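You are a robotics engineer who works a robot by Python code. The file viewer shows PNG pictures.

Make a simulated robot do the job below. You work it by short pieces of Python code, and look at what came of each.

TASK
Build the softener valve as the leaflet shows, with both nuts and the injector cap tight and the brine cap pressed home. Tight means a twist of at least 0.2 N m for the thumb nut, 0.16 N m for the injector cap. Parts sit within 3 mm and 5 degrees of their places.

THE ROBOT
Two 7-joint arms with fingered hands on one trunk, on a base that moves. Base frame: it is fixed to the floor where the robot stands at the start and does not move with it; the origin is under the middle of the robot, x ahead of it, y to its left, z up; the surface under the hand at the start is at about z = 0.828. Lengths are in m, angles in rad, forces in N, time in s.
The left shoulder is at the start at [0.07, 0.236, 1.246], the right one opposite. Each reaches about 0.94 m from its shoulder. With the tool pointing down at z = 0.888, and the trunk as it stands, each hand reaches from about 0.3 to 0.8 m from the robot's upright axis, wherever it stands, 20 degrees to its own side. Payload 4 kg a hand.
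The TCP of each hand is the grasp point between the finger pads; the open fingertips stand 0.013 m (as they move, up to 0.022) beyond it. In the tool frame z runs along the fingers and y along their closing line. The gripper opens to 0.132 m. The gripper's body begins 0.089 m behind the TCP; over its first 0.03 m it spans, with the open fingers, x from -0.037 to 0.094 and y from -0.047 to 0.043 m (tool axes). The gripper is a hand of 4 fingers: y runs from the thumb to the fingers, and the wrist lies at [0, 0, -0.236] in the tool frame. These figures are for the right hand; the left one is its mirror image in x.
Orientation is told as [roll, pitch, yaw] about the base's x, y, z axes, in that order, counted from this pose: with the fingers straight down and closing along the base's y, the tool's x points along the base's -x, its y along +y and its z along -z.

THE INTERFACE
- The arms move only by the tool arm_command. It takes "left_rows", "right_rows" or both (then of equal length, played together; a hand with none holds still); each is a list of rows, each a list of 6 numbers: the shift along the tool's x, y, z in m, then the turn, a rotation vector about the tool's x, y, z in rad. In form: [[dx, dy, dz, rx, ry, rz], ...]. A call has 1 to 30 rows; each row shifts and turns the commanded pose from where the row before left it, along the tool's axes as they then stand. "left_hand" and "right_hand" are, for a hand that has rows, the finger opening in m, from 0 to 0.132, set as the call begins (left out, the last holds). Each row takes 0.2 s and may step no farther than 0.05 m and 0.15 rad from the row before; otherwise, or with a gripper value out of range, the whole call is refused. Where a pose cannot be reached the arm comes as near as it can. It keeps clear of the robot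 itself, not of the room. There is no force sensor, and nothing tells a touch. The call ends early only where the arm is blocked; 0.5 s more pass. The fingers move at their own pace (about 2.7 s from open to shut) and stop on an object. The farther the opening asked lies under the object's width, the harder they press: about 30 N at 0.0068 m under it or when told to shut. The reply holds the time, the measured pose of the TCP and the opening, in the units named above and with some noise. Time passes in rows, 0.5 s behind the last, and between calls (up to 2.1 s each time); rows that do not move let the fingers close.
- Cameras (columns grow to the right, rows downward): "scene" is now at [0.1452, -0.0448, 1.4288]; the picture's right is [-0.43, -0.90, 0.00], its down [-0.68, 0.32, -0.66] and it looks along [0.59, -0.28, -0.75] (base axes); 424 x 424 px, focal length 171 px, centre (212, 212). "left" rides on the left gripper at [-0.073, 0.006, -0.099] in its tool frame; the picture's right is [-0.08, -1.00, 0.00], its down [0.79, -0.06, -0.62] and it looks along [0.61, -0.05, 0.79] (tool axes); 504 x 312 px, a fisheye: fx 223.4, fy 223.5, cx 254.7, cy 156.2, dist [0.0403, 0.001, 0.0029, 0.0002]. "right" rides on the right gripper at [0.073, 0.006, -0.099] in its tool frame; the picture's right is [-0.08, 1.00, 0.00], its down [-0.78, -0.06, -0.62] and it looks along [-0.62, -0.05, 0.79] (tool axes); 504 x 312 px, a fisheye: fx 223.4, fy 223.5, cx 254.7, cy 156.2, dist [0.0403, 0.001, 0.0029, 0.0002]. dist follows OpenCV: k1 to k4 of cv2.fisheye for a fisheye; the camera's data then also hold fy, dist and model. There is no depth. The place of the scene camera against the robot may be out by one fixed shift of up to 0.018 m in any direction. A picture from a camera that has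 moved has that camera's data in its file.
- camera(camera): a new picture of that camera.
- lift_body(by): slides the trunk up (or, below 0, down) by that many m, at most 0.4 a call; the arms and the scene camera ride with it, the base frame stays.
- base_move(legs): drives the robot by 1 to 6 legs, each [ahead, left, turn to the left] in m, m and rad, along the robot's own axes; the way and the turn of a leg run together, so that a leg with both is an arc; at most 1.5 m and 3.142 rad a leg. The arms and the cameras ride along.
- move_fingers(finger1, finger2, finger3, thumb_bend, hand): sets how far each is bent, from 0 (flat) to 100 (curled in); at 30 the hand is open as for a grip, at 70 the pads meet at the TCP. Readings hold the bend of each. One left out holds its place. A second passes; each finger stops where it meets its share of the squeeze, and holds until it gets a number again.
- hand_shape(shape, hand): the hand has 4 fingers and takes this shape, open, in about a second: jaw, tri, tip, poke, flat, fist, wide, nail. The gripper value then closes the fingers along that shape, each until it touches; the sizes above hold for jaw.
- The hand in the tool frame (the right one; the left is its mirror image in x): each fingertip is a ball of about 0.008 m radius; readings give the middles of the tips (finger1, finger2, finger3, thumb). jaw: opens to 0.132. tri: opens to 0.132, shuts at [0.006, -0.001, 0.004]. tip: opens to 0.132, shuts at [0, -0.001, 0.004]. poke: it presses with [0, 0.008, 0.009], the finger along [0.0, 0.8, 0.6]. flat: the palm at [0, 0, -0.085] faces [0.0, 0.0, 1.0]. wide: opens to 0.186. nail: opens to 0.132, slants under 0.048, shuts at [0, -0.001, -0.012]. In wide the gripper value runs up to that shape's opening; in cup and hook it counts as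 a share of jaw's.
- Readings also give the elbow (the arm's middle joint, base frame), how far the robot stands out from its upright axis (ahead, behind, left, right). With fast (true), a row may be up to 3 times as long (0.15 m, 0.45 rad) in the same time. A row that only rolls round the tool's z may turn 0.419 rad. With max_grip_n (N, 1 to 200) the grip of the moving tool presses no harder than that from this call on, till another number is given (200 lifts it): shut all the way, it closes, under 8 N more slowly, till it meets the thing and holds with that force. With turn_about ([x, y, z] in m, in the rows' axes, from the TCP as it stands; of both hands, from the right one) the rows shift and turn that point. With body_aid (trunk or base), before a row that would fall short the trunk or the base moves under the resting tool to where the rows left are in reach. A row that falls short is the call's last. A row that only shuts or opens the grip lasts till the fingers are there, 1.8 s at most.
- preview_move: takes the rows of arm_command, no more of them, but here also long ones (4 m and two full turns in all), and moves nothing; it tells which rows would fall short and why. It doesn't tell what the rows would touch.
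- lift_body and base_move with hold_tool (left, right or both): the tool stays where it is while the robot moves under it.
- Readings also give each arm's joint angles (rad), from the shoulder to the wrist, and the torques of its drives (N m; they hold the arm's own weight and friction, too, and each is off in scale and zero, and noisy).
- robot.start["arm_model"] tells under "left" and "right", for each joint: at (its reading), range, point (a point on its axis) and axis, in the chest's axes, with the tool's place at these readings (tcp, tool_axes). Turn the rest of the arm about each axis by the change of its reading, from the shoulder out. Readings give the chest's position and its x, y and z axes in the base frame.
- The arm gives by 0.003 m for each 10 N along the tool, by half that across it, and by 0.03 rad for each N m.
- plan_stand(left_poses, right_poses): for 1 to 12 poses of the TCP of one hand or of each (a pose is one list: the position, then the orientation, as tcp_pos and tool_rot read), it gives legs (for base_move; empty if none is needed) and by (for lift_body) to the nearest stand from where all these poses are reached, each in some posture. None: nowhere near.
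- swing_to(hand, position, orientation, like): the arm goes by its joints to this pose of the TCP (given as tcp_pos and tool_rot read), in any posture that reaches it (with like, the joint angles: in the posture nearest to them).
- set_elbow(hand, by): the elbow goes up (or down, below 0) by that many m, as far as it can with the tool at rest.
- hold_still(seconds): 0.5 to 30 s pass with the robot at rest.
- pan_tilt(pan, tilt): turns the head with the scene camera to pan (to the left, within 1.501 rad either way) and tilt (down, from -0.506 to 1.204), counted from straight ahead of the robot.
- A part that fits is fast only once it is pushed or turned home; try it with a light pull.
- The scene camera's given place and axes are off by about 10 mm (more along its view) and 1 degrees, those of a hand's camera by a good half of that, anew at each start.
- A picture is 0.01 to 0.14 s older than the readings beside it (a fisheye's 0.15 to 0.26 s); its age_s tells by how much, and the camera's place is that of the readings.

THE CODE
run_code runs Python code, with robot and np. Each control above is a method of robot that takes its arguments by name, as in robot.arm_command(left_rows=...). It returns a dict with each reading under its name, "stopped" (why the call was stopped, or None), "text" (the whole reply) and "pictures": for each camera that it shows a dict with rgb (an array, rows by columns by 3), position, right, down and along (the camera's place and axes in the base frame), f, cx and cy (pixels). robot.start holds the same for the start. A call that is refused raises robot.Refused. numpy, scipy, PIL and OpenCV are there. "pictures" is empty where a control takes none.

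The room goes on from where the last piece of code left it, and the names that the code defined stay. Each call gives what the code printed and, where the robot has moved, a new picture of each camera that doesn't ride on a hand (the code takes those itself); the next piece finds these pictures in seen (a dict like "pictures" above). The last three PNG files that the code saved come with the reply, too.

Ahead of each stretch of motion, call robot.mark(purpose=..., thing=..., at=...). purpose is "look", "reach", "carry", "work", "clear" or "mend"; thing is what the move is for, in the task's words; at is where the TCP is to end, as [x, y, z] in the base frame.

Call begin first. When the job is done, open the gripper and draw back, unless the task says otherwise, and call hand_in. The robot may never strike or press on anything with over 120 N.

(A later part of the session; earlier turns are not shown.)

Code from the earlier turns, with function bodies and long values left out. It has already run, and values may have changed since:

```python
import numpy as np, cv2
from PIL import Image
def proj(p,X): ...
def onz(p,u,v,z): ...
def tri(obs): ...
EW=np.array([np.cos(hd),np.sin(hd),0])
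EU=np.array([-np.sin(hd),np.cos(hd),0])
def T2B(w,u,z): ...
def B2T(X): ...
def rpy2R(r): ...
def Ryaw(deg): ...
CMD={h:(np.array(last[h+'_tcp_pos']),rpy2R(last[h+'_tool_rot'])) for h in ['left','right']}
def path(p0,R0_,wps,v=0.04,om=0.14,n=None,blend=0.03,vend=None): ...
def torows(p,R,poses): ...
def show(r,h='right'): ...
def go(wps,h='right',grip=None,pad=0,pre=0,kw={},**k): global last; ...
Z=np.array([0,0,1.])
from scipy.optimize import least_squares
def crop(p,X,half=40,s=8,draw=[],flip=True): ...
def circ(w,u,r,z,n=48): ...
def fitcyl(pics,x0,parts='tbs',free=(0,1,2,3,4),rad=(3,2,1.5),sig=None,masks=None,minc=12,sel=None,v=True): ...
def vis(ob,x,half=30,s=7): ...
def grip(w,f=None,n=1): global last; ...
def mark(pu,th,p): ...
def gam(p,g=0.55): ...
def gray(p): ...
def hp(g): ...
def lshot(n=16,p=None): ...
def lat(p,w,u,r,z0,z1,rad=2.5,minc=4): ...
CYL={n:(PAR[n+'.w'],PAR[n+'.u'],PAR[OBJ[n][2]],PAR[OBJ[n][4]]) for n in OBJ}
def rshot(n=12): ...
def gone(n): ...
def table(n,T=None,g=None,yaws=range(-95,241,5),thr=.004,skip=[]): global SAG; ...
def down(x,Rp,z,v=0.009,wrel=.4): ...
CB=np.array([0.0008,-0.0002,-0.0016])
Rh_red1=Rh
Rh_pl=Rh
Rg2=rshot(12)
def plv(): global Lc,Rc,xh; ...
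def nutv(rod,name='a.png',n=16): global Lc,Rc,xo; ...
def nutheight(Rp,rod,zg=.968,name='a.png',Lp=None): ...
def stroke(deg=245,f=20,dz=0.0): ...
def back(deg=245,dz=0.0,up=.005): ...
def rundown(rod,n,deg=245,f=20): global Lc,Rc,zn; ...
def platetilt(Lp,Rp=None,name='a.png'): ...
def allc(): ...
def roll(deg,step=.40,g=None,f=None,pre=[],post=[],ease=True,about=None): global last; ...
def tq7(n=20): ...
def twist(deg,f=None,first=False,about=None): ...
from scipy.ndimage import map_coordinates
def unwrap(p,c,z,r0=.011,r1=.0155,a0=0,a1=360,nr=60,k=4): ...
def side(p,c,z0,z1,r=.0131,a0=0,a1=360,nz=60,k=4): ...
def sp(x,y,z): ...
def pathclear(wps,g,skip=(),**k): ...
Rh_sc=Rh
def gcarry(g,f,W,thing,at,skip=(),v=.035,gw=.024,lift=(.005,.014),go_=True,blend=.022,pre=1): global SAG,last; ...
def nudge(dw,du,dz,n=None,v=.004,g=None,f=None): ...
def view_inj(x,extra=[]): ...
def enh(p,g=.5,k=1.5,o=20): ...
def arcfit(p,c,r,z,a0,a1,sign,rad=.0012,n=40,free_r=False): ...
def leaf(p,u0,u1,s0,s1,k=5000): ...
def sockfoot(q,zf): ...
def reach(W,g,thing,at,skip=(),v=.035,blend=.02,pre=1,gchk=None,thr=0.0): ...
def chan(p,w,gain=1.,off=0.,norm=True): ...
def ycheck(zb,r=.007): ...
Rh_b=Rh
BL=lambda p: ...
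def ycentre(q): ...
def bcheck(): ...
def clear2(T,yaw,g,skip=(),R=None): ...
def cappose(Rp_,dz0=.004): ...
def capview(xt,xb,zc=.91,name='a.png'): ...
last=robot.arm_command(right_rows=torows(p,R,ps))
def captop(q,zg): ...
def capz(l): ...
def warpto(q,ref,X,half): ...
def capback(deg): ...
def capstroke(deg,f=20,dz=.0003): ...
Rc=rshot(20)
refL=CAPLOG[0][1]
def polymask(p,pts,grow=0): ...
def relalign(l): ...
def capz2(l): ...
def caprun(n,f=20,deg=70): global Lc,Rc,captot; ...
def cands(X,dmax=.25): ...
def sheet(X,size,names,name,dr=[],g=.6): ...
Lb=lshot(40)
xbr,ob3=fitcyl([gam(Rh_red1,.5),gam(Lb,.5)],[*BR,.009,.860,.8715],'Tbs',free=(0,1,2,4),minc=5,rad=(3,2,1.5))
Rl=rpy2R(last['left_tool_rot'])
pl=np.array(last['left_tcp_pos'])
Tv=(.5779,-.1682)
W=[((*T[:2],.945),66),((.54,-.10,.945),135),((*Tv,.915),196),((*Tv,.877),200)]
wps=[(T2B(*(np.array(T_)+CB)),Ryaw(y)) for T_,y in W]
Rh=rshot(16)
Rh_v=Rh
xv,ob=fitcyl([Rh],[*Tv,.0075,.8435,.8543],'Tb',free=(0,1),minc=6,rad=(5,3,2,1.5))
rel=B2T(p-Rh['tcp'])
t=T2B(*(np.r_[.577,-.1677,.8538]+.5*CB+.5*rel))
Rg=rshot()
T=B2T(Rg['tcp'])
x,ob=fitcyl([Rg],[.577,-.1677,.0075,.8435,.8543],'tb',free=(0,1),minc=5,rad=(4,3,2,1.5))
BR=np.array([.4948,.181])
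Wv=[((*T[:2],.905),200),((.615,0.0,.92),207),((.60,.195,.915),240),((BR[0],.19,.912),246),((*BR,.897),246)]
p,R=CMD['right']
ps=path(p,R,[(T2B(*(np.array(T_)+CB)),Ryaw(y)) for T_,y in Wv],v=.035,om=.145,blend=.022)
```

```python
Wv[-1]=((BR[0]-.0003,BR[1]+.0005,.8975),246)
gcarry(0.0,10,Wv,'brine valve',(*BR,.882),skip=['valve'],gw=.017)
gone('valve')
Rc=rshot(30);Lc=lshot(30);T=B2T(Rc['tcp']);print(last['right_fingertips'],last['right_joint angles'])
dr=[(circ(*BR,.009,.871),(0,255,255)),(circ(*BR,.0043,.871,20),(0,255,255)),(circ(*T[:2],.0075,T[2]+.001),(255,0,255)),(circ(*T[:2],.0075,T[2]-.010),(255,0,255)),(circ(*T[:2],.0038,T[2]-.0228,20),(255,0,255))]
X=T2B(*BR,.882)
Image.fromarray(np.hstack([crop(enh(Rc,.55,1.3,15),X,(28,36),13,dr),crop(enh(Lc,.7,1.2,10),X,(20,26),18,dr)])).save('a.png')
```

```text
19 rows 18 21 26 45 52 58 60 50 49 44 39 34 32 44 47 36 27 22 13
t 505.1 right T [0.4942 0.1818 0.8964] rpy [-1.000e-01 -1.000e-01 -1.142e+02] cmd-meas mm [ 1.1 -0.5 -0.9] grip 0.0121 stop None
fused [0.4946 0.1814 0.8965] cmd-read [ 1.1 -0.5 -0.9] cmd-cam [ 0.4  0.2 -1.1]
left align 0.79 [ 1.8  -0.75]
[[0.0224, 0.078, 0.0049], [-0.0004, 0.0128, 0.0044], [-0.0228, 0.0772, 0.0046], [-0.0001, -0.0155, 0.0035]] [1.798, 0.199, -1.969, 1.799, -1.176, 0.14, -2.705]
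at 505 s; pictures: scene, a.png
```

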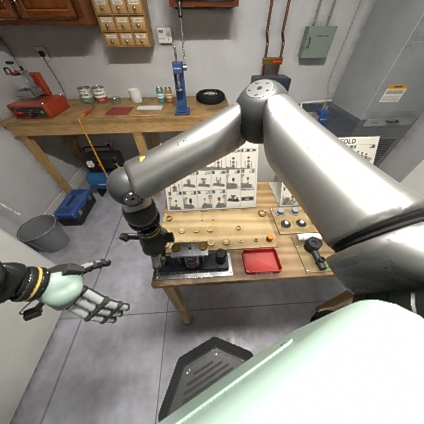

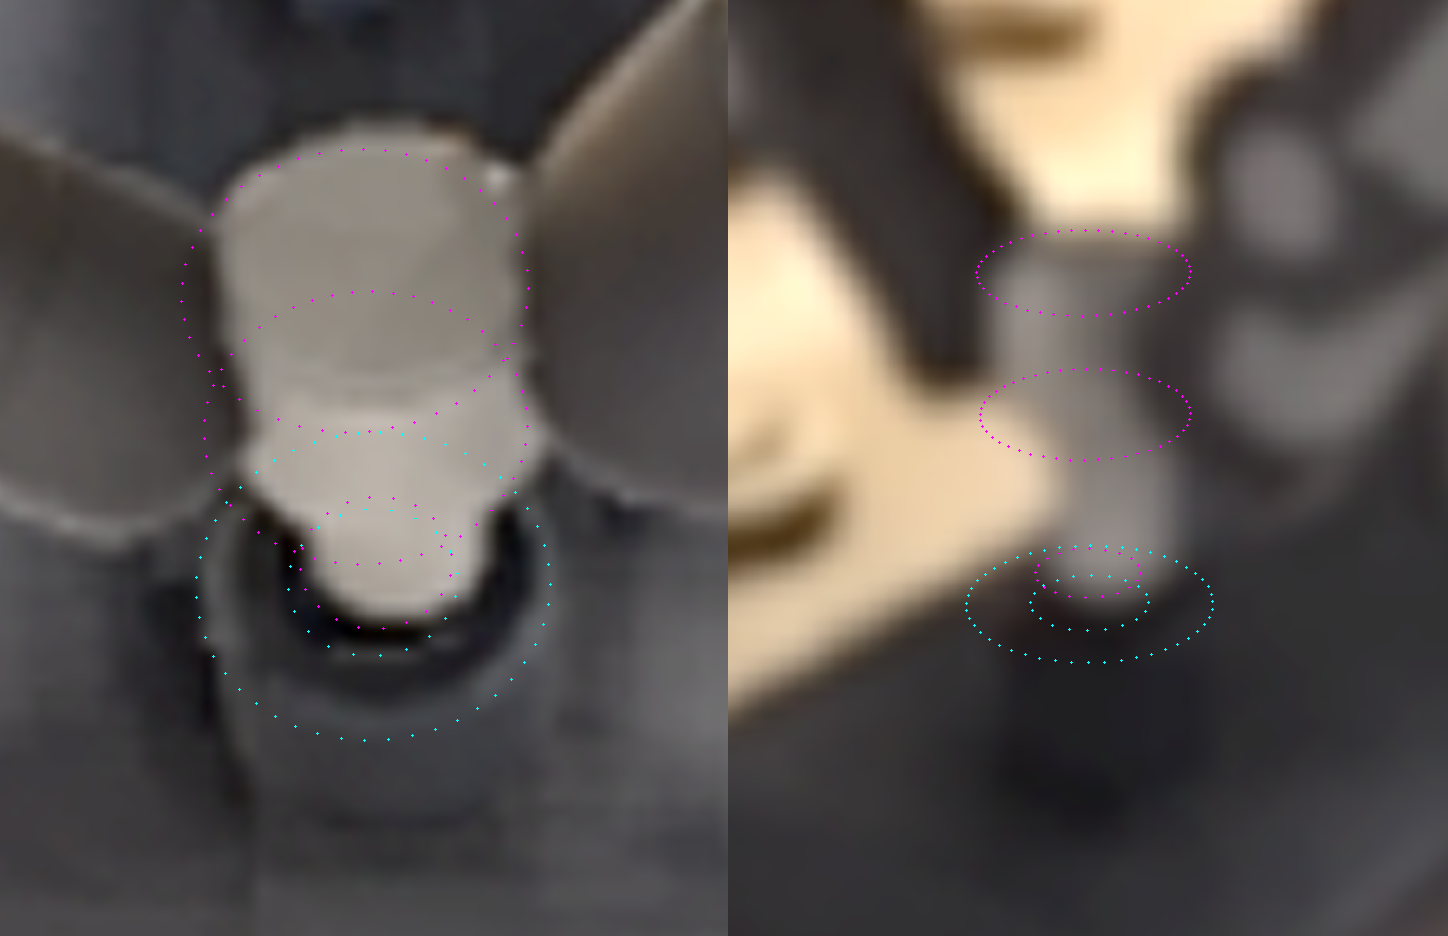

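```python
mloc2=polymask(refL,[(w,u,z) for w in(.452,.535) for u in(.16,.22) for z in(.828,.861)],3)&~polymask(refL,[(BR[0]+a,BR[1]+b,z) for a in(-.03,.03) for b in(-.015,.015) for z in(.866,.93)],1)
def ralign(l,ref,m):
    f=lambda p:hp(np.log(gray(p)+8).astype(np.float32)*50)
    W=np.eye(2,3,dtype=np.float32);cc,W=cv2.findTransformECC(f(ref),f(l),W,cv2.MOTION_TRANSLATION,(3,100,1e-6),m,1)
    q={k:v for k,v in l.items() if k!='_f'};q['rgb']=cv2.warpAffine(l['rgb'],W,(504,312),flags=cv2.INTER_CUBIC|cv2.WARP_INVERSE_MAP);print('local',W[:,2].round(2),round(cc,2));return q
Lc60=lshot(80);L2=ralign(Lc60,Lb,mloc2)
print('hole in left, unshadowed',arcfit(Lb,BR,.0043,.8705,0,360,+1,rad=.002).round(4),'foot',arcfit(Lb,BR,.009,.86,50,210,+1,rad=.002).round(4))
Rc=rshot(60)
print('boss outer',arcfit(Rc,BR,.009,.871,-10,190,-1,rad=.0015).round(4),'foot',arcfit(Rc,BR,.009,.86,30,150,+1,rad=.002).round(4),'hole',arcfit(Rc,BR,.0043,.8705,30,150,+1,rad=.0012).round(4))
for z in (.872,.873,.874,.875):print(z,arcfit(Rc,(.4937,.181),.0042,z,0,180,-1,rad=.0015).round(4),arcfit(L2,(.4937,.181),.0042,z,60,200,-1,rad=.002).round(4))
print('stem lateral, left',lat(L2,.4937,.181,.004,.875,.882))
dr=[(circ(*BR,.009,.871),(0,255,255)),(circ(*BR,.0043,.871,20),(0,255,255)),(circ(*BR,.009,.86),(0,255,0))]
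X=T2B(*BR,.872)
Image.fromarray(np.hstack([crop(enh(Rc,.45,2.,35),X,(22,24),14),crop(enh(L2,.45,2.2,45),X,(16,21),16,dr),crop(enh(Lb,.7,1.2,10),X,(14,21),16,dr)])).save('a.png')
```

```text
left align 0.791 [ 1.79 -0.75]
local [ 0.33 -0.24] 0.71
hole in left, unshadowed [0.4948 0.1805 0.0043] foot [0.4953 0.1814 0.009 ]
fused [0.4946 0.1814 0.8965] cmd-read [ 1.1 -0.5 -0.9] cmd-cam [ 0.4  0.2 -1.1]
boss outer [0.4945 0.181  0.009 ] foot [0.4941 0.1814 0.009 ] hole [0.4939 0.1804 0.0043]
0.872 [0.4933 0.1799 0.0042] [0.4952 0.178  0.0042]
0.873 [0.4934 0.1804 0.0042] [0.494  0.1793 0.0042]
0.874 [0.4934 0.181  0.0042] [0.4929 0.1807 0.0042]
0.875 [0.4934 0.1815 0.0042] [0.4918 0.1822 0.0042]
stem lateral, left (np.float64(-0.0011246612977669568), np.float64(0.004441030989994423), array([0.78363836, 0.62121729]))
at 505 s; pictures: a.png
```

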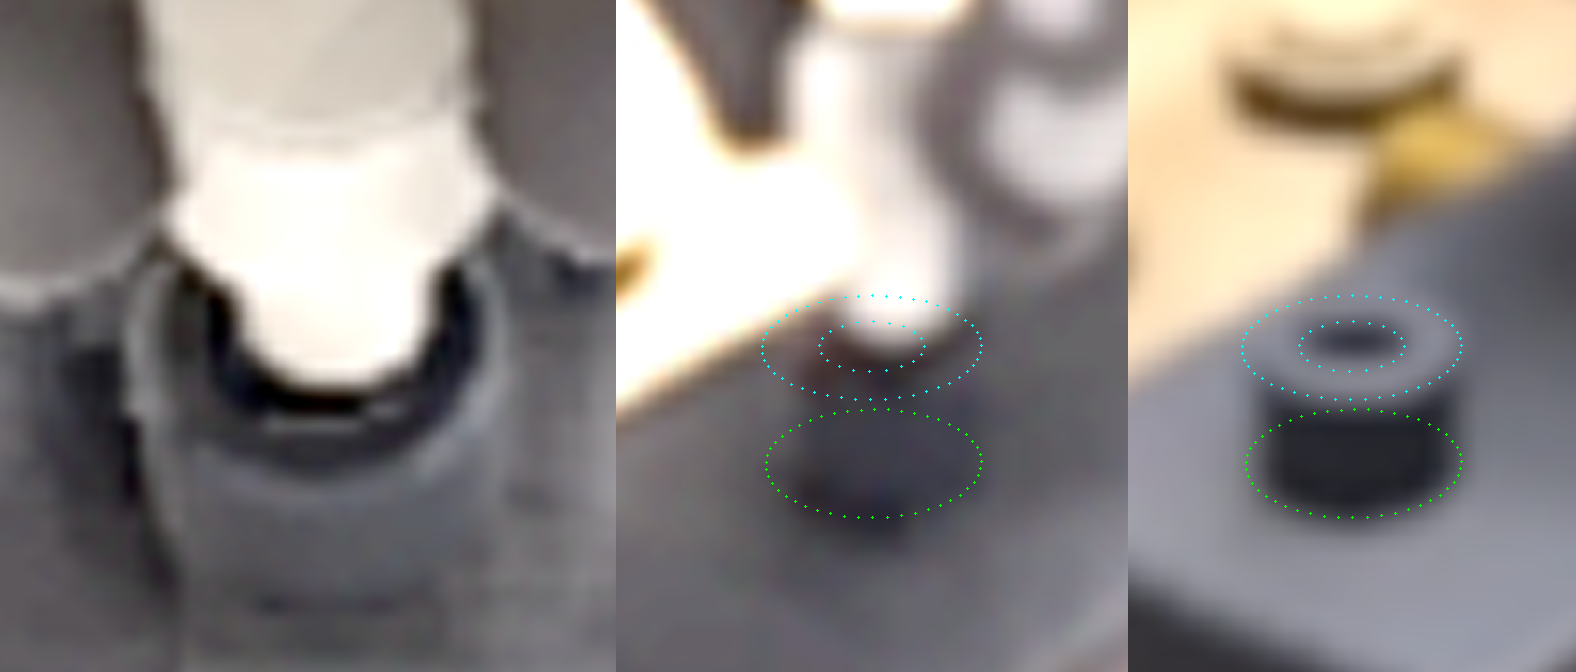

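```python
p,R=CMD['right']
ps=[(p+T2B(*d),R) for d in [(.001,.0002,-.0003),(.001,.0002,-.0012),(.001,.0002,-.003),(.001,.0002,-.0058)]]
last=robot.arm_command(right_rows=torows(p,R,ps));CMD['right']=ps[-1];show(last)
Rc1=Rc;Rc=rshot(30);Lc=lshot(40)
Image.fromarray(np.hstack([crop(enh(q,.55,1.3,15),q['tcp']+[0,0,-.012],(24,34),11) for q in (Rc1,Rc)]+[crop(enh(Lc,.55,1.5,20),T2B(*BR,.878),(16,23.4),16,dr)[:748]])).save('a.png')
print(last['right_fingertips'])
```

```text
t 506.3 right T [0.4956 0.1815 0.8915] rpy [-2.000e-01 -1.000e-01 -1.142e+02] cmd-meas mm [ 0.7 -0.  -1.8] grip 0.0121 stop None
fused [0.4957 0.1816 0.8913] cmd-read [ 0.7 -0.  -1.8] cmd-cam [ 0.4 -0.1 -1.3]
left align 0.791 [ 1.93 -0.79]
[[0.0224, 0.078, 0.0049], [-0.0004, 0.0128, 0.0044], [-0.0228, 0.0772, 0.0046], [-0.0001, -0.0155, 0.0035]]
at 506 s; pictures: scene, a.png
```

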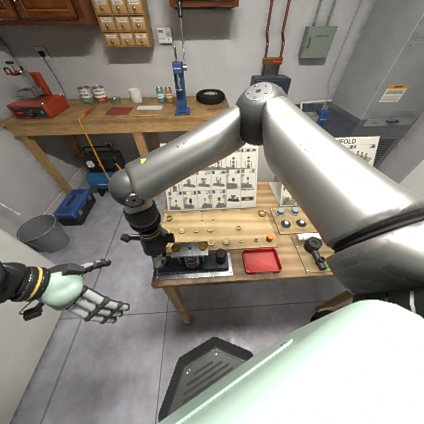

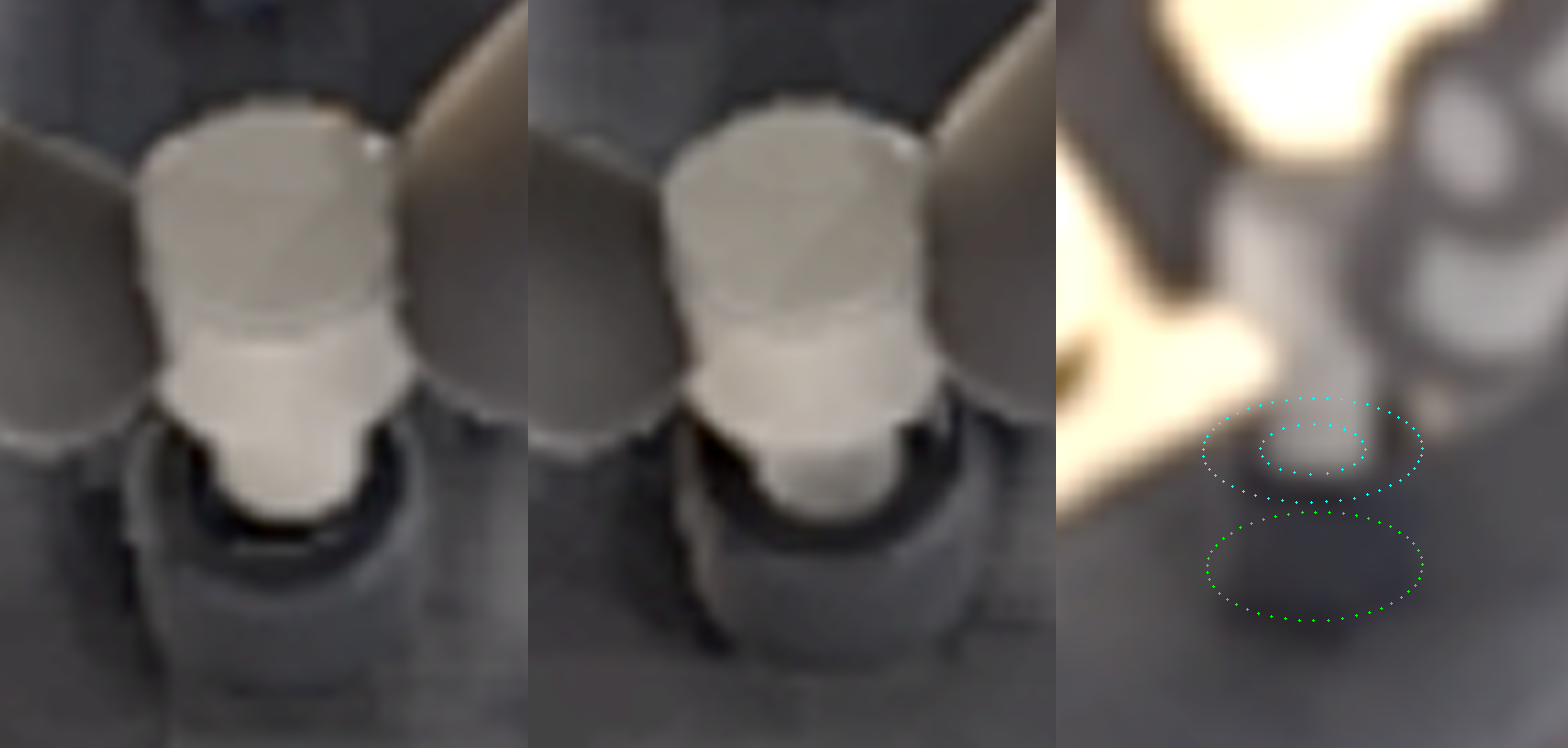

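```python
nudge(-.0002,0,-.008,v=.004)
Rc2=rshot(12)
mark('clear','brine valve',CMD['right'][0])
if B2T(Rc2['tcp'])[2]<.886:
    grip(.033)
Rc=rshot(30);Lc=lshot(40)
dr=[(circ(*BR,.009,.871),(0,255,255)),(circ(*BR,.0075,.8825),(255,0,255))]
Image.fromarray(np.hstack([crop(enh(q,.55,1.3,15),T2B(*BR,.876),(24,34),11,dr) for q in (Rc2,Rc)]+[crop(enh(Lc,.55,1.5,20),T2B(*BR,.876),(16,23.4),16,dr)[:748]])).save('a.png')
```

```text
t 507.4 right T [0.4955 0.1811 0.8843] rpy [-2.000e-01 -1.000e-01 -1.142e+02] cmd-meas mm [ 0.6  0.4 -2.6] grip 0.0121 stop None
fused [0.4956 0.1812 0.8842] cmd-read [ 0.6  0.4 -2.6] cmd-cam [ 0.4  0.1 -2.3]
t 509.1 right T [0.4958 0.1811 0.8843] rpy [-1.000e-01 -1.000e-01 -1.142e+02] cmd-meas mm [ 0.3  0.4 -2.6] grip 0.0332 stop None
[-0.0004, 0.0236, 0.0053] [0.0007, -0.0261, 0.0027]
fused [0.4958 0.1813 0.8842] cmd-read [ 0.3  0.4 -2.6] cmd-cam [ 0.2  0.  -2.4]
left align 0.764 [ 1.87 -0.85]
at 509 s; pictures: scene, a.png
```

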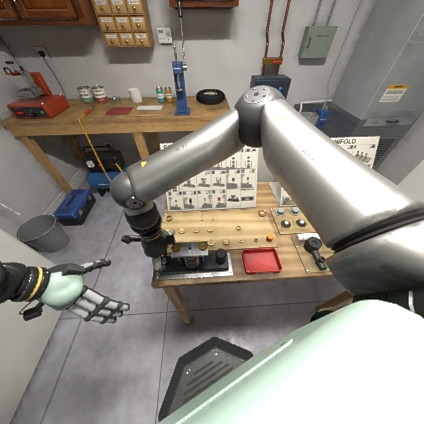

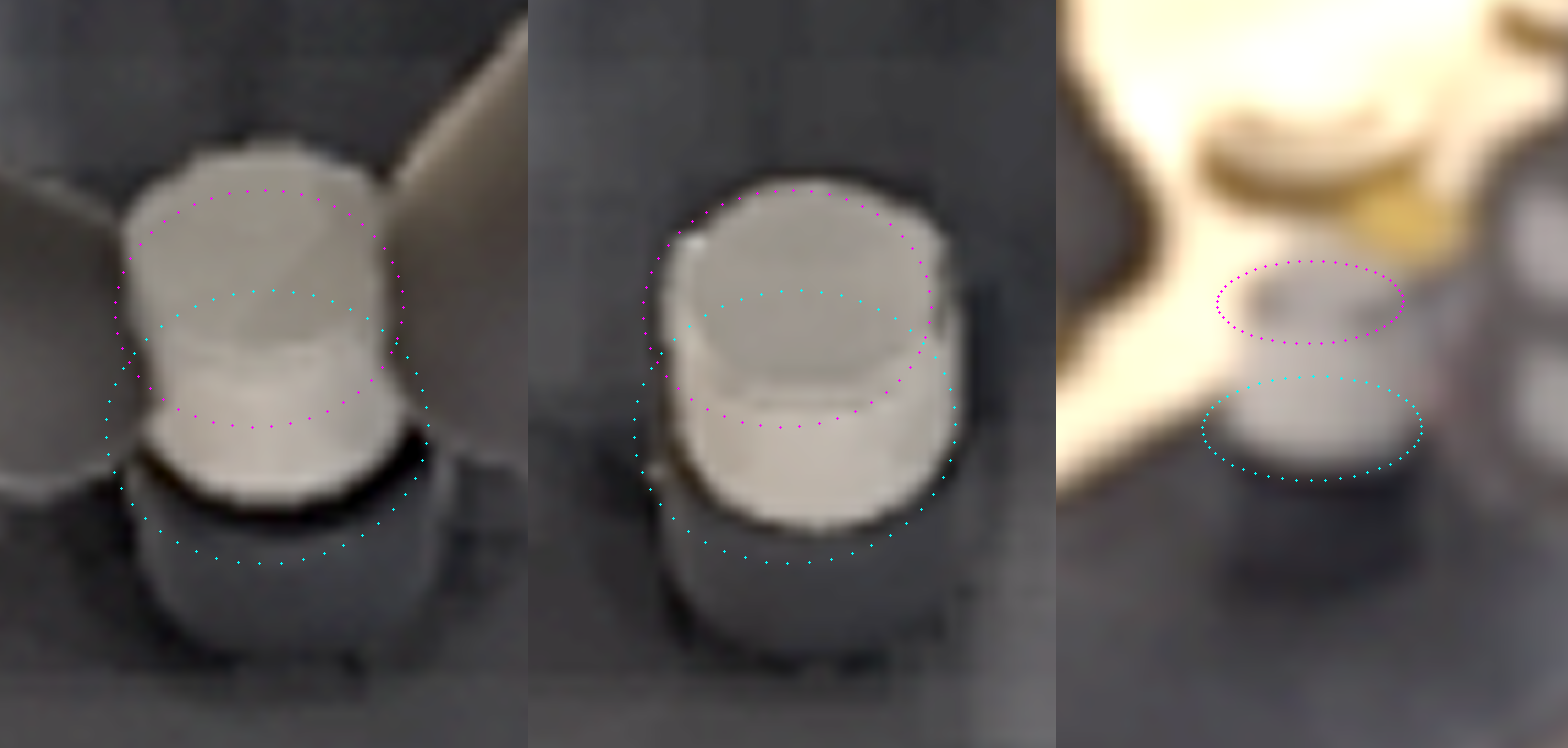

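```python
BRr=arcfit(Rc,(.4935,.181),.0075,.871,0,180,-1,rad=.0015);print(BRr.round(4),arcfit(Rc,(.4935,.181),.0073,.882,180,360,-1,rad=.0015).round(4))
BR=np.array([.4939,.181]);CYL['brine']=(*BR,.009,.872);CYL['bvalve']=(*BR,.0076,.883)
table('orange',[.5766,-.2222,.856],.033,range(140,231,5),thr=.002)
T=B2T(CMD['right'][0])-CB;To=(.5766,-.2222)
Wo=[((T[0],T[1]+.005,.915),246),((.60,.195,.92),240),((.615,0.0,.925),205),((*To,.92),192),((*To,.882),192)]
wps=[(T2B(*(np.array(T_)+CB)),Ryaw(y)) for T_,y in Wo]
pathclear(wps,.033,[],v=.04,blend=.02,om=.145)
print(robot.preview_move(right_rows=torows(*CMD['right'],path(*CMD['right'],wps,v=.04,blend=.02,om=.145)))['text'][:200])
```

```text
[0.4934 0.1805 0.0075] [0.4937 0.1798 0.0073]
orange 155:4 spipe/4 spipe | 225:4 tray/4 tray | 230:3 tray/3 tray
17 rows 13 20 37 49 34 31 37 43 49 51 68 65 60 53 47 24 14
every row is in reach
right fingertips at the last pose, as now bent (base frame): [[0.496, -0.516, 0.893], [0.457, -0.444, 0.877], [0.451, -0.526, 0.894], [0.447, -0.395, 0.879]]
at 509 s; pictures: scene
```

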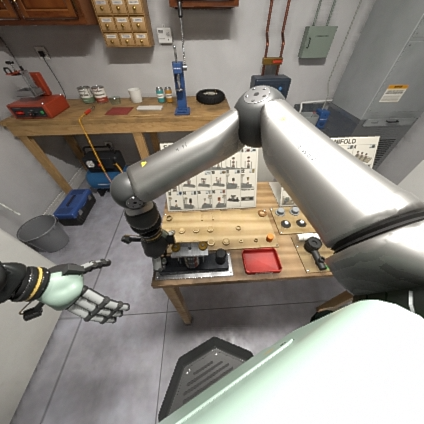

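```python
def px(x,y): return np.array([504-x/2.5-.5,312-y/2.5-.5])
# first disc knob, second disc knob, pipe end, from the pictures at the screen and the nozzle
print('disc1 knob',B2T(onz(Rh_b,*px(1056,271),.85)).round(4),B2T(onz(Rh_b,*px(1056,271),.845)).round(4),'disc1',B2T(onz(Rh_b,*px(1045,292),.838)).round(4))
X,e=tri([(Rh_b,*px(1139,273)),(Rh_sc,*px(953,290))]);print('knob2',B2T(X).round(4),e)
X,e=tri([(Rh_b,*px(1203,275)),(Rh_sc,*px(1043,266))]);print('knob3',B2T(X).round(4),e)
X,e=tri([(Rh_b,*px(1172,408)),(Rh_sc,*px(978,488))]);print('pipe end',B2T(X).round(4),e)
dr=[(circ(.642,-.315,.024,.84),(255,0,255)),(circ(.642,-.315,.007,.852),(0,255,255))]
Image.fromarray(np.hstack([crop(gam(Rh_b,.8),T2B(.62,-.31,.84),(50,50),7,dr),crop(gam(Rh_v,.8),T2B(.62,-.31,.84),(50,50),7,dr)])).save('a.png')
table('orange',[.5766,-.2222,.857],.033,range(-75,231,5),thr=.002,skip=['sdisc'])
```

```text
disc1 knob [ 0.6415 -0.3138  0.85  ] [ 0.647  -0.3223  0.845 ] disc1 [ 0.6408 -0.3143  0.838 ]
knob2 [ 0.6412 -0.3806  0.8495] [array([0.3, 0.4]), array([-0.4, -0.5])]
knob3 [ 0.6371 -0.4392  0.8533] [array([0.8, 1. ]), array([-1.1, -1.2])]
pipe end [ 0.5686 -0.3314  0.8456] [array([0.9, 0.9]), array([-1.3, -1.1])]
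orange -75:8 tray/8 tray | -70:10 tray/10 tray | -65:12 tray/12 tray | -60:14 tray/14 tray | -55:16 tray/16 tray | -50:19 tray/19 tray | -45:21 tray/21 blue | -40:21 valve/19 blue | -35:20 valve/19 blue | -30:19 valve/19 valve | -25:18 tray/15 tray | -20:9 tray/8 tray | -15:2 tray/-0 tray | 100:3 tray/-4 tray | 105:5 tray/2 tray | 110:8 tray/8 tray | 115:11 tray/11 tray | 120:10 svalve/10 svalve | 125:8 svalve/8 svalve | 130:3 spipe/3 spipe | 155:4 spipe/4 spipe | 180:4 spipe/4 spipe | 185:12 spipe/12 spipe | 190:16 tray/16 tray | 195:14 tray/14 tray | 200:12 tray/12 tray | 205:10 tray/10 tray | 210:8 tray/8 tray | 215:7 tray/7 tray | 220:5 tray/5 tray | 225:4 tray/4 tray | 230:4 tray/4 tray
at 509 s; pictures: a.png
```

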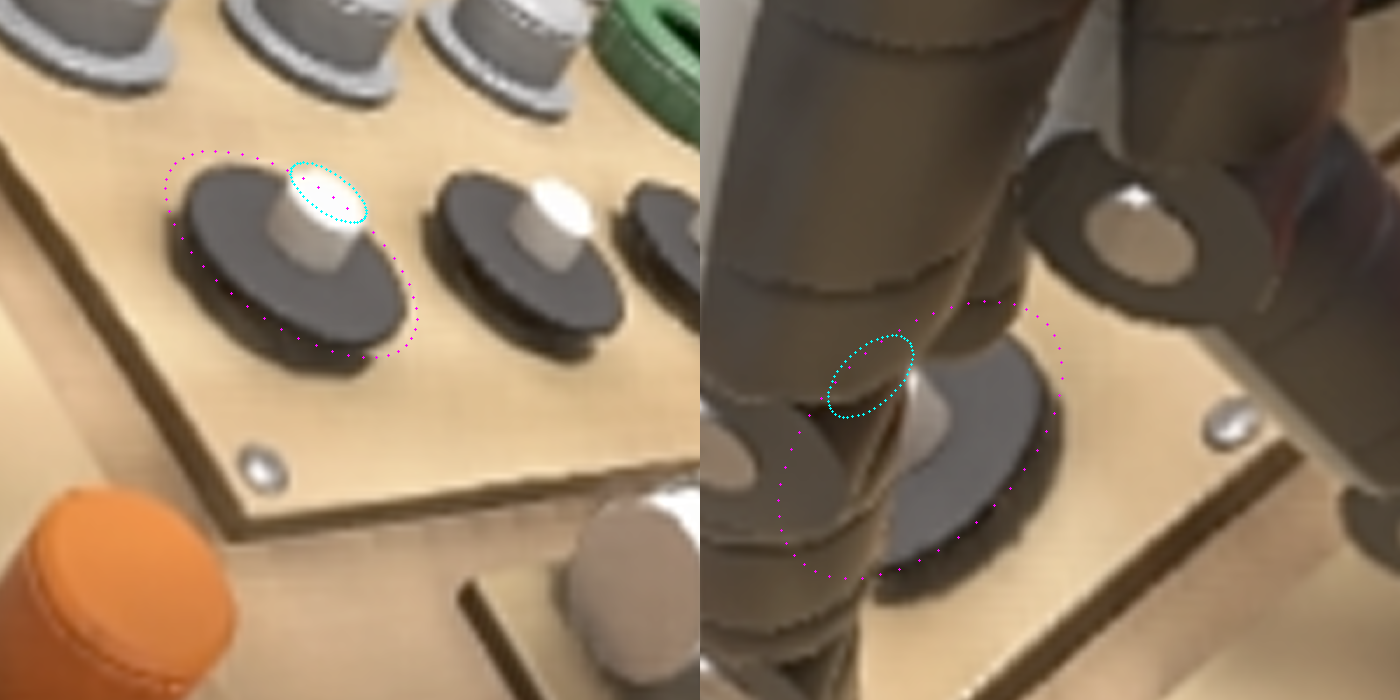

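```python
CYL['sdisc']=(.6415,-.3145,.0215,.840);CYL['sknob']=(.6415,-.3142,.0075,.852)
table('orange',[.5766,-.2222,.856],.033,range(180,211,5),thr=.002)
reach(Wo,None,'brine cap',(*To,.856),gchk=.033,v=.04,pre=0)
Rh=rshot(16);Rh_o=Rh;print(last['right_joint angles'])
xo,ob=fitcyl([Rh],[*To,.0122,.8305,.8577],'tb',free=(0,1,2),minc=6,rad=(5,3,2,1.5))
Image.fromarray(vis(ob,xo,40,10)).save('a.png')
Lv=lshot(40);L2=ralign(Lv,Lb,mloc2)
dr=[(circ(.4948,.181,.009,.871),(0,255,255)),(circ(.4948,.181,.0075,.8825),(255,0,255))]
Image.fromarray(crop(enh(L2,.8,1.1,0),T2B(*BR,.873),(22,22),16,dr)).save('b.png')
```

```text
orange 180:4 spipe/4 sknob | 185:8 sknob/6 sknob | 190:11 sknob/10 sdisc | 195:13 tray/11 sdisc | 200:9 sknob/7 sknob | 205:7 sknob/4 sknob | 210:7 sknob/4 sknob
17 rows 13 20 37 49 34 31 37 43 49 51 68 65 60 53 47 24 14
t 513.7 right T [ 0.5777 -0.2223  0.8809] rpy [-1.000e-01  2.000e-01 -1.679e+02] cmd-meas mm [-0.3 -0.1 -0.9] grip 0.0332 stop None
fused [ 0.5777 -0.2231  0.881 ] cmd-read [-0.3 -0.1 -0.9] cmd-cam [-0.3  1.5 -1. ]
[1.939, 1.379, -2.162, 2.079, -1.332, -0.054, -2.679]
[ 0.5765 -0.2218  0.0124  0.8305  0.8577] med res 0.2 n 43
left align 0.955 [ 1.81 -0.89]
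local [ 0.19 -0.02] 0.99
at 514 s; pictures: scene, a.png, b.png
```

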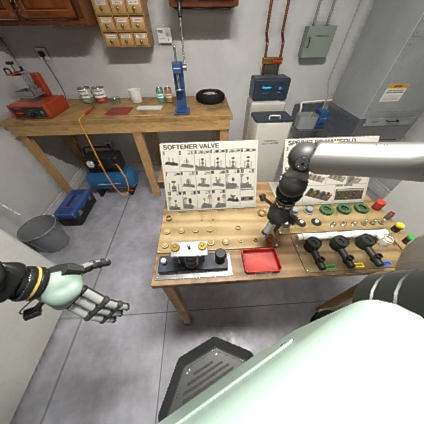

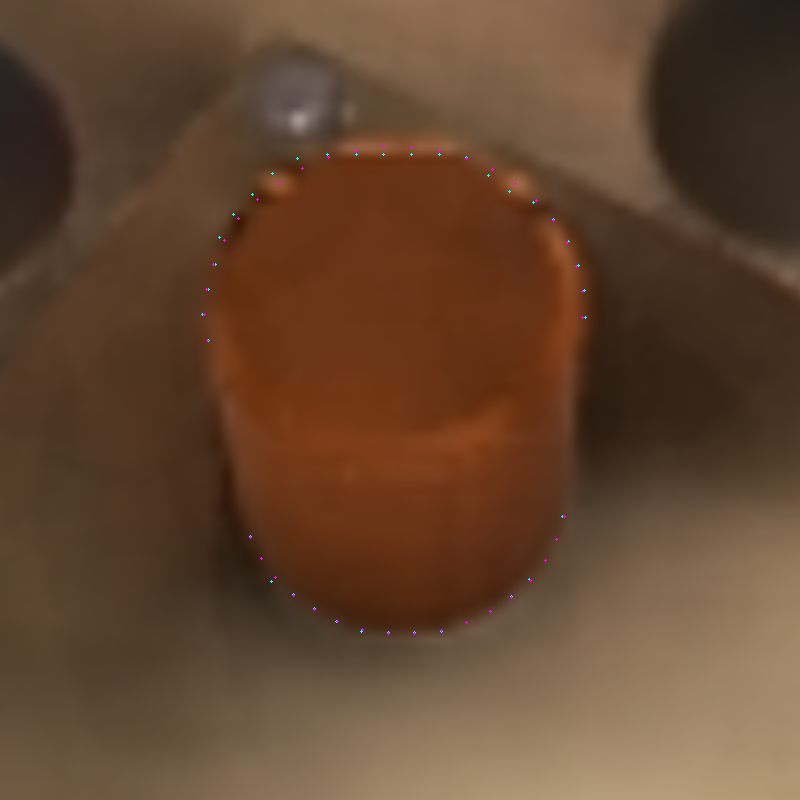

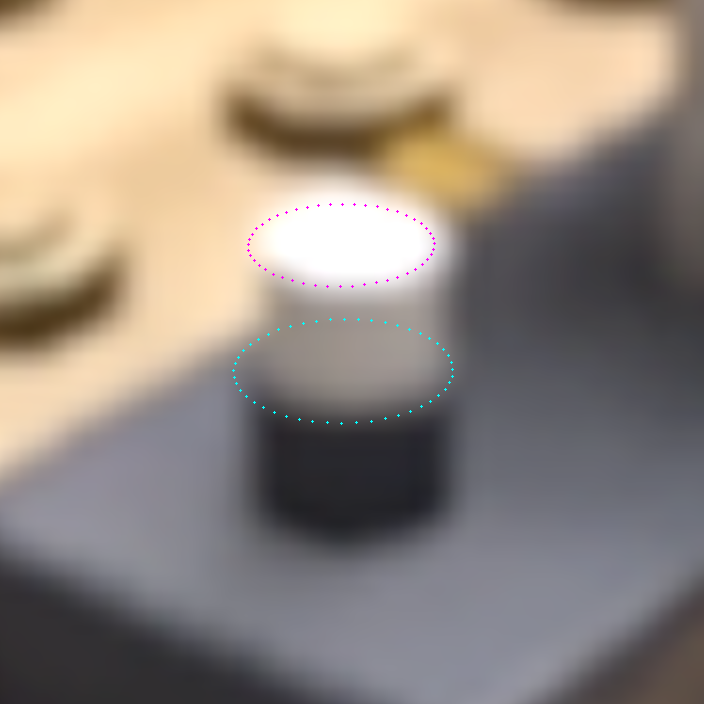

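```python
down((.5765,-.2219),Rh,.8555,wrel=.5)
Rg=rshot()
T=B2T(Rg['tcp']);x,ob=fitcyl([Rg],[.5765,-.2219,.0123,.8305,.8577],'tb',free=(0,1),minc=5,rad=(4,3,2,1.5))
print('part-tcp tool',(Rg['R'].T@T2B(*(x[:2]-T[:2]),0)*1e3).round(1))
Image.fromarray(vis(ob,x,50,8)).save('a.png')
Wo2=[((*T[:2],.91),192),((.615,0.0,.925),205),((.60,.195,.925),240),((BR[0],.19,.925),246),((BR[0]+.0004,BR[1],.912),246)]
gcarry(0.0,18,Wo2,'brine cap',(*BR,.884),skip=['orange'],go_=False,gw=.022,v=.04)
```

```text
t 515.2 right T [ 0.5753 -0.2214  0.8558] rpy [-1.00e-01  1.00e-01 -1.68e+02] cmd-meas mm [ 1.5 -0.2 -1.8] grip 0.0332 stop None
fused [ 0.5754 -0.2221  0.8554] cmd-read [ 1.5 -0.2 -1.8] cmd-cam [ 1.3  1.2 -1. ]
[ 0.5763 -0.2229  0.0123  0.8305  0.8577] med res 0.23 n 41
part-tcp tool [0.3 1.2 0. ]
18 rows 16 20 28 48 54 60 64 58 51 47 41 36 36 51 43 29 28 19
every row is in reach
right fingertips at the last pose, as now bent (base frame): [[0.628, -0.036, 0.924], [0.547, -0.026, 0.907], [0.61, -0.079, 0.924], [0.502, -0.005, 0.909]]
at 515 s; pictures: scene, a.png
```

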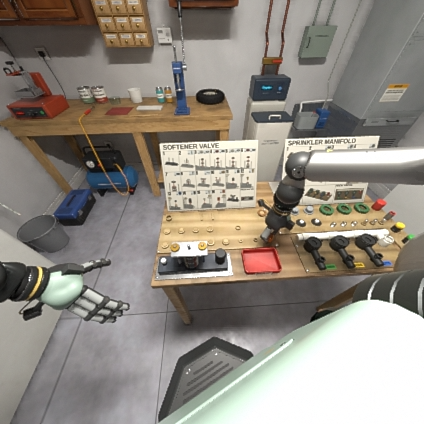

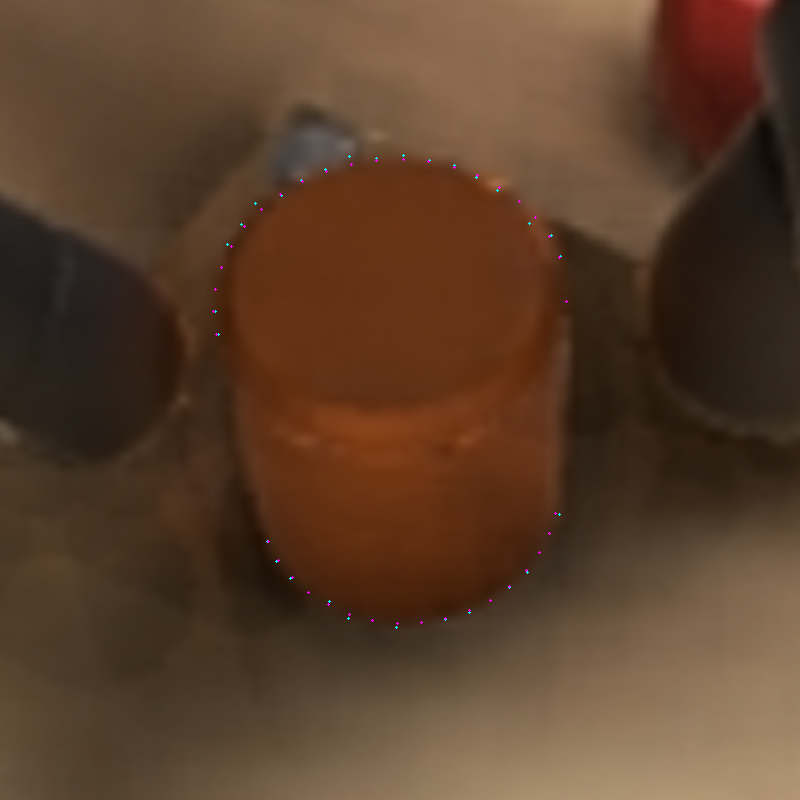

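```python
gcarry(0.0,18,Wo2,'brine cap',(*BR,.884),skip=['orange'],gw=.022,v=.04)
gone('orange')
Rc=rshot(30);Lc=lshot(40);T=B2T(Rc['tcp']);print(last['right_fingertips'],last['right_joint angles'])
OR=lambda p:chan(p,[1,0,-1],1.5,0)
def orange(dz=.0035):
    T=B2T(Rc['tcp']);Q=OR(Rc)
    xt=arcfit(Q,T[:2],.0123,T[2]+dz,190,350,-1,rad=.003);xb=arcfit(Q,T[:2],.0123,T[2]+dz-.0272,0,180,-1,rad=.003)
    print('top',xt.round(4),'bottom',xb.round(4),'z',(T[2]+dz-.0272).round(4))
    L2=ralign(Lc,Lb,mloc2)
    dr=[(circ(*BR,.009,.871),(0,255,255)),(circ(*BR,.009,.86),(0,255,255)),(circ(*xt[:3],T[2]+dz),(255,0,255)),(circ(*xb[:3],T[2]+dz-.0272),(255,0,255))]
    X=T2B(*BR,(T[2]+.86)/2)
    Image.fromarray(np.hstack([crop(enh(Rc,.5,1.4,20),X,(30,48),10,dr),crop(enh(L2,.6,1.3,15),X,(24,34.3),14,dr)])).save('a.png')
    return xt,xb,L2
xt,xb,L2=orange()
```

```text
18 rows 16 20 28 48 54 60 64 58 51 47 41 36 36 51 43 29 28 19
t 520.5 right T [0.4938 0.1795 0.9103] rpy [-2.00e-01 -1.00e-01 -1.14e+02] cmd-meas mm [ 1.3  1.3 -0.3] grip 0.0214 stop None
fused [0.495  0.1781 0.9104] cmd-read [ 1.3  1.3 -0.3] cmd-cam [-1.1  4.1 -0.5]
left align 0.794 [ 1.79 -0.74]
[[0.0231, 0.0774, 0.0038], [0.0009, 0.017, 0.0052], [-0.0227, 0.0889, -0.0019], [0.0004, -0.0192, 0.0036]] [1.829, 0.209, -1.958, 1.82, -1.187, 0.166, -2.7]
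top [0.4942 0.176  0.0123] bottom [0.4954 0.1785 0.0123] z 0.8867
local [ 0.32 -0.22] 0.73
at 521 s; pictures: scene, a.png
```

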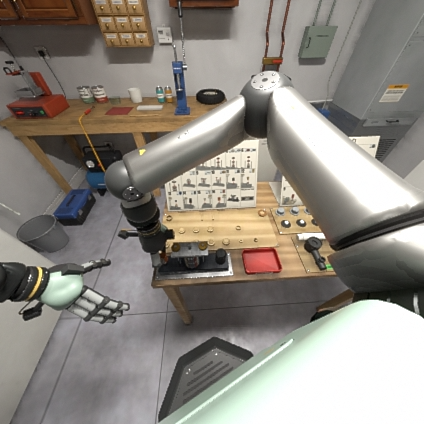

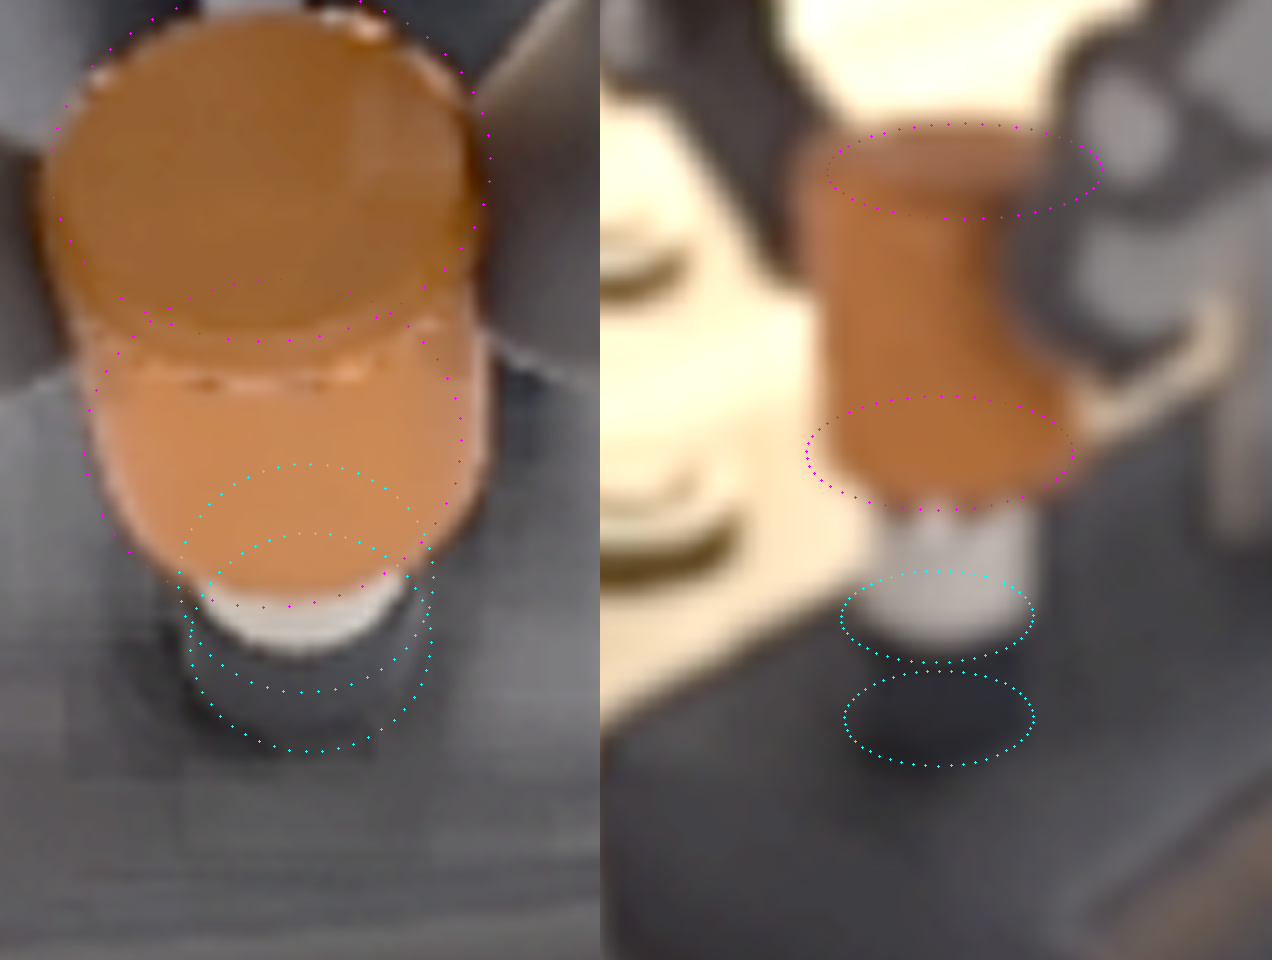

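```python
def cylsil(p,c,tilt,r,h,n=90):
    """points of the outline of a leaning cylinder (foot centre c in T, tilt = top shift per height)"""
    ax=np.array([tilt[0],tilt[1],1.]);ax/=np.linalg.norm(ax);e1=np.cross([0,1,0],ax);e1/=np.linalg.norm(e1);e2=np.cross(ax,e1)
    C=B2T(p['position'])-c;a0=np.arctan2(C@e2,C@e1);hf=np.arccos(r/np.hypot(C@e1,C@e2));o=[]
    ring=lambda a,z,rr=r:c+np.outer(rr*np.cos(a),e1)+np.outer(rr*np.sin(a),e2)+np.outer(z+0*a,ax)
    return dict(foot=ring(a0+np.linspace(-hf,hf,24),0),top=ring(a0+np.pi+np.linspace(-1.2,1.2,18),h+.0012,r-.001),
        sl=ring(a0+hf+np.zeros(10),np.linspace(.002,h-.002,10)),sr=ring(a0-hf+np.zeros(10),np.linspace(.002,h-.002,10)),mid=c+ax*h/2)
def fitlean(items,x0,r=.0123,h=.0272):
    x=np.array(x0,float);M=np.stack([EW,EU,Z])
    for rd in (4,2.5,1.5):
        ob=[]
        for p,Q,keys in items:
            S_=cylsil(p,x[:3],x[3:],r,h);g=Q['rgb'][...,0].astype(float)
            for k,sl in keys:
                uv=proj(p,S_[k]@M);t=np.gradient(uv,axis=0);nn=np.c_[t[:,1],-t[:,0]];nn/=np.linalg.norm(nn,axis=1)[:,None]
                nn*=np.sign(((uv-proj(p,S_['mid']@M))*nn).sum(1))[:,None]
                s=np.linspace(-rd,rd,41);P=uv[:,None]+nn[:,None]*s[None,:,None];I=map_coordinates(g,[P[...,1],P[...,0]],order=3);D=-np.gradient(I,axis=1);j=D.argmax(1)
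                ob.append((p,k,sl,(uv+nn*s[j][:,None])[sl],nn[sl]))
        def f(y): return np.concatenate([((proj(p,cylsil(p,y[:3],y[3:5],r,h)[k]@M)[sl]-e)*nn).sum(1)-(y[5] if p is items[0][0] else y[6]) for p,k,sl,e,nn in ob]+[y[5:]*.5])
        s_=least_squares(f,np.r_[x,0,0],loss='cauchy',f_scale=.3,x_scale=[1e-3]*3+[.03]*2+[1,1]);x=s_.x[:5]
    print('foot',x[:3].round(4),'lean deg',np.degrees(x[3:]).round(1),'bias',s_.x[5:].round(2),'res',np.median(np.abs(s_.fun)).round(2));return x,ob
def shift_to(p,d):
    q={k:v for k,v in p.items() if k!='_f'};q['position']=p['position']+T2B(*d);return q
def orange2(x0=None):
    global RcA,L2
    L2=ralign(Lc,Lb,mloc2);A=slice(None)
    v=arcfit(chan(Rc,[0,0,1],1,0,False),(BR[0],BR[1]-.001),.0075,.871,35,145,-1,rad=.0025);print('valve foot in this picture',v.round(4))
    RcA=shift_to(Rc,[.4943-v[0],.1806-v[1],0])
    T=B2T(Rc['tcp'])
    x,ob=fitlean([(RcA,OR(Rc),[('foot',A),('top',A),('sl',slice(0,6)),('sr',slice(0,6))]),(L2,chan(L2,[1,-1,0],2.5,0),[('foot',A),('top',slice(4,14)),('sl',slice(0,3)),('sr',slice(0,6))])],x0 or [T[0],T[1]+.002,T[2]-.0237,0,0])
    ims=[]
    for p,sz,s in ((RcA,(32,48),10),(L2,(24,34.3),14)):
        S_=cylsil(p,x[:3],x[3:],.0123,.0272);M=np.stack([EW,EU,Z])
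        ims.append(crop(enh(p,.55,1.3,15),T2B(*BR,x[2]+.006),sz,s,[(S_[k]@M,(255,0,255)) for k in('foot','top','sl','sr')]+[(e,(0,255,255)) for q,k,sl,e,nn in ob if q is p]+[(circ(.4943,.1806,.0075,.871),(0,255,0))]))
    Image.fromarray(np.hstack(ims)).save('a.png');return x
xo=orange2()
```

```text
local [ 0.32 -0.22] 0.73
valve foot in this picture [0.4942 0.1792 0.0075]
foot [0.4941 0.178  0.8872] lean deg [1.3 6.1] bias [-0.5   0.76] res 0.37
at 521 s; pictures: a.png
```

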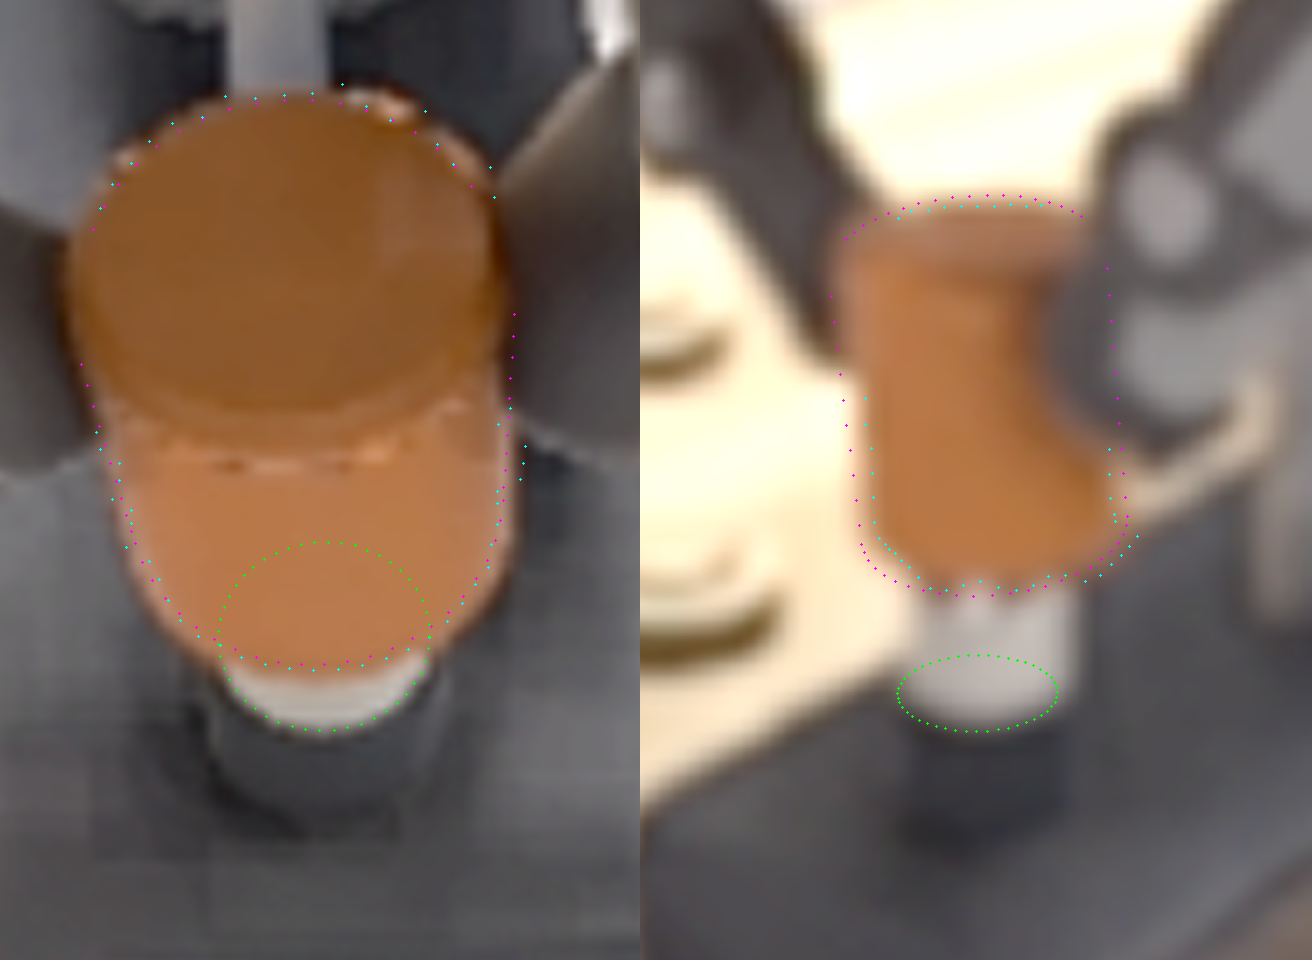

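```python
vl=lat(chan(L2,[0,0,1],1,0,False),.4943,.1806,.0075,.872,.878);print(vl)
vf=arcfit(chan(L2,[0,0,1],1,0,False),(.4943,.1806),.0075,.871,70,190,-1,rad=.003);print(vf.round(4))
L3=shift_to(L2,[.0010,.0008,0]);A=slice(None)
for keysL in ([('foot',A),('top',slice(4,14))],[('foot',slice(4,20))]):
    x,ob=fitlean([(RcA,chan(Rc,[1,0,-1],1.5,0,False),[('foot',A),('top',A),('sl',slice(0,6)),('sr',slice(0,6))]),(L3,chan(L3,[1,-1,0],2.5,0),keysL)],[.4945,.179,.887,0,.03])
# the same outline at the pick, where the cap stood level on the board
x,ob=fitlean([(Rg,chan(Rg,[1,0,-1],1.5,0,False),[('foot',A),('top',A),('sl',slice(0,6)),('sr',slice(0,6))]),(Rh_sc,chan(Rh_sc,[1,-1,0],1.5,0,False),[('foot',A),('top',A)])],[.5763,-.2226,.8305,0,0])
```

```text
(np.float64(-0.0010328158084047256), np.float64(0.007499882551867667), array([0.78310774, 0.62188606]))
[0.4946 0.1792 0.0075]
foot [0.4941 0.1797 0.887 ] lean deg [ 0.9 -1.7] bias [-0.25  0.14] res 0.13
foot [0.494  0.1784 0.8844] lean deg [ 1.4 -3.3] bias [-0.57  1.28] res 0.09
foot [ 0.5768 -0.2225  0.8321] lean deg [-0.1  1.5] bias [0.11 0.02] res 0.21
at 521 s; pictures: none, as the robot has not moved
```

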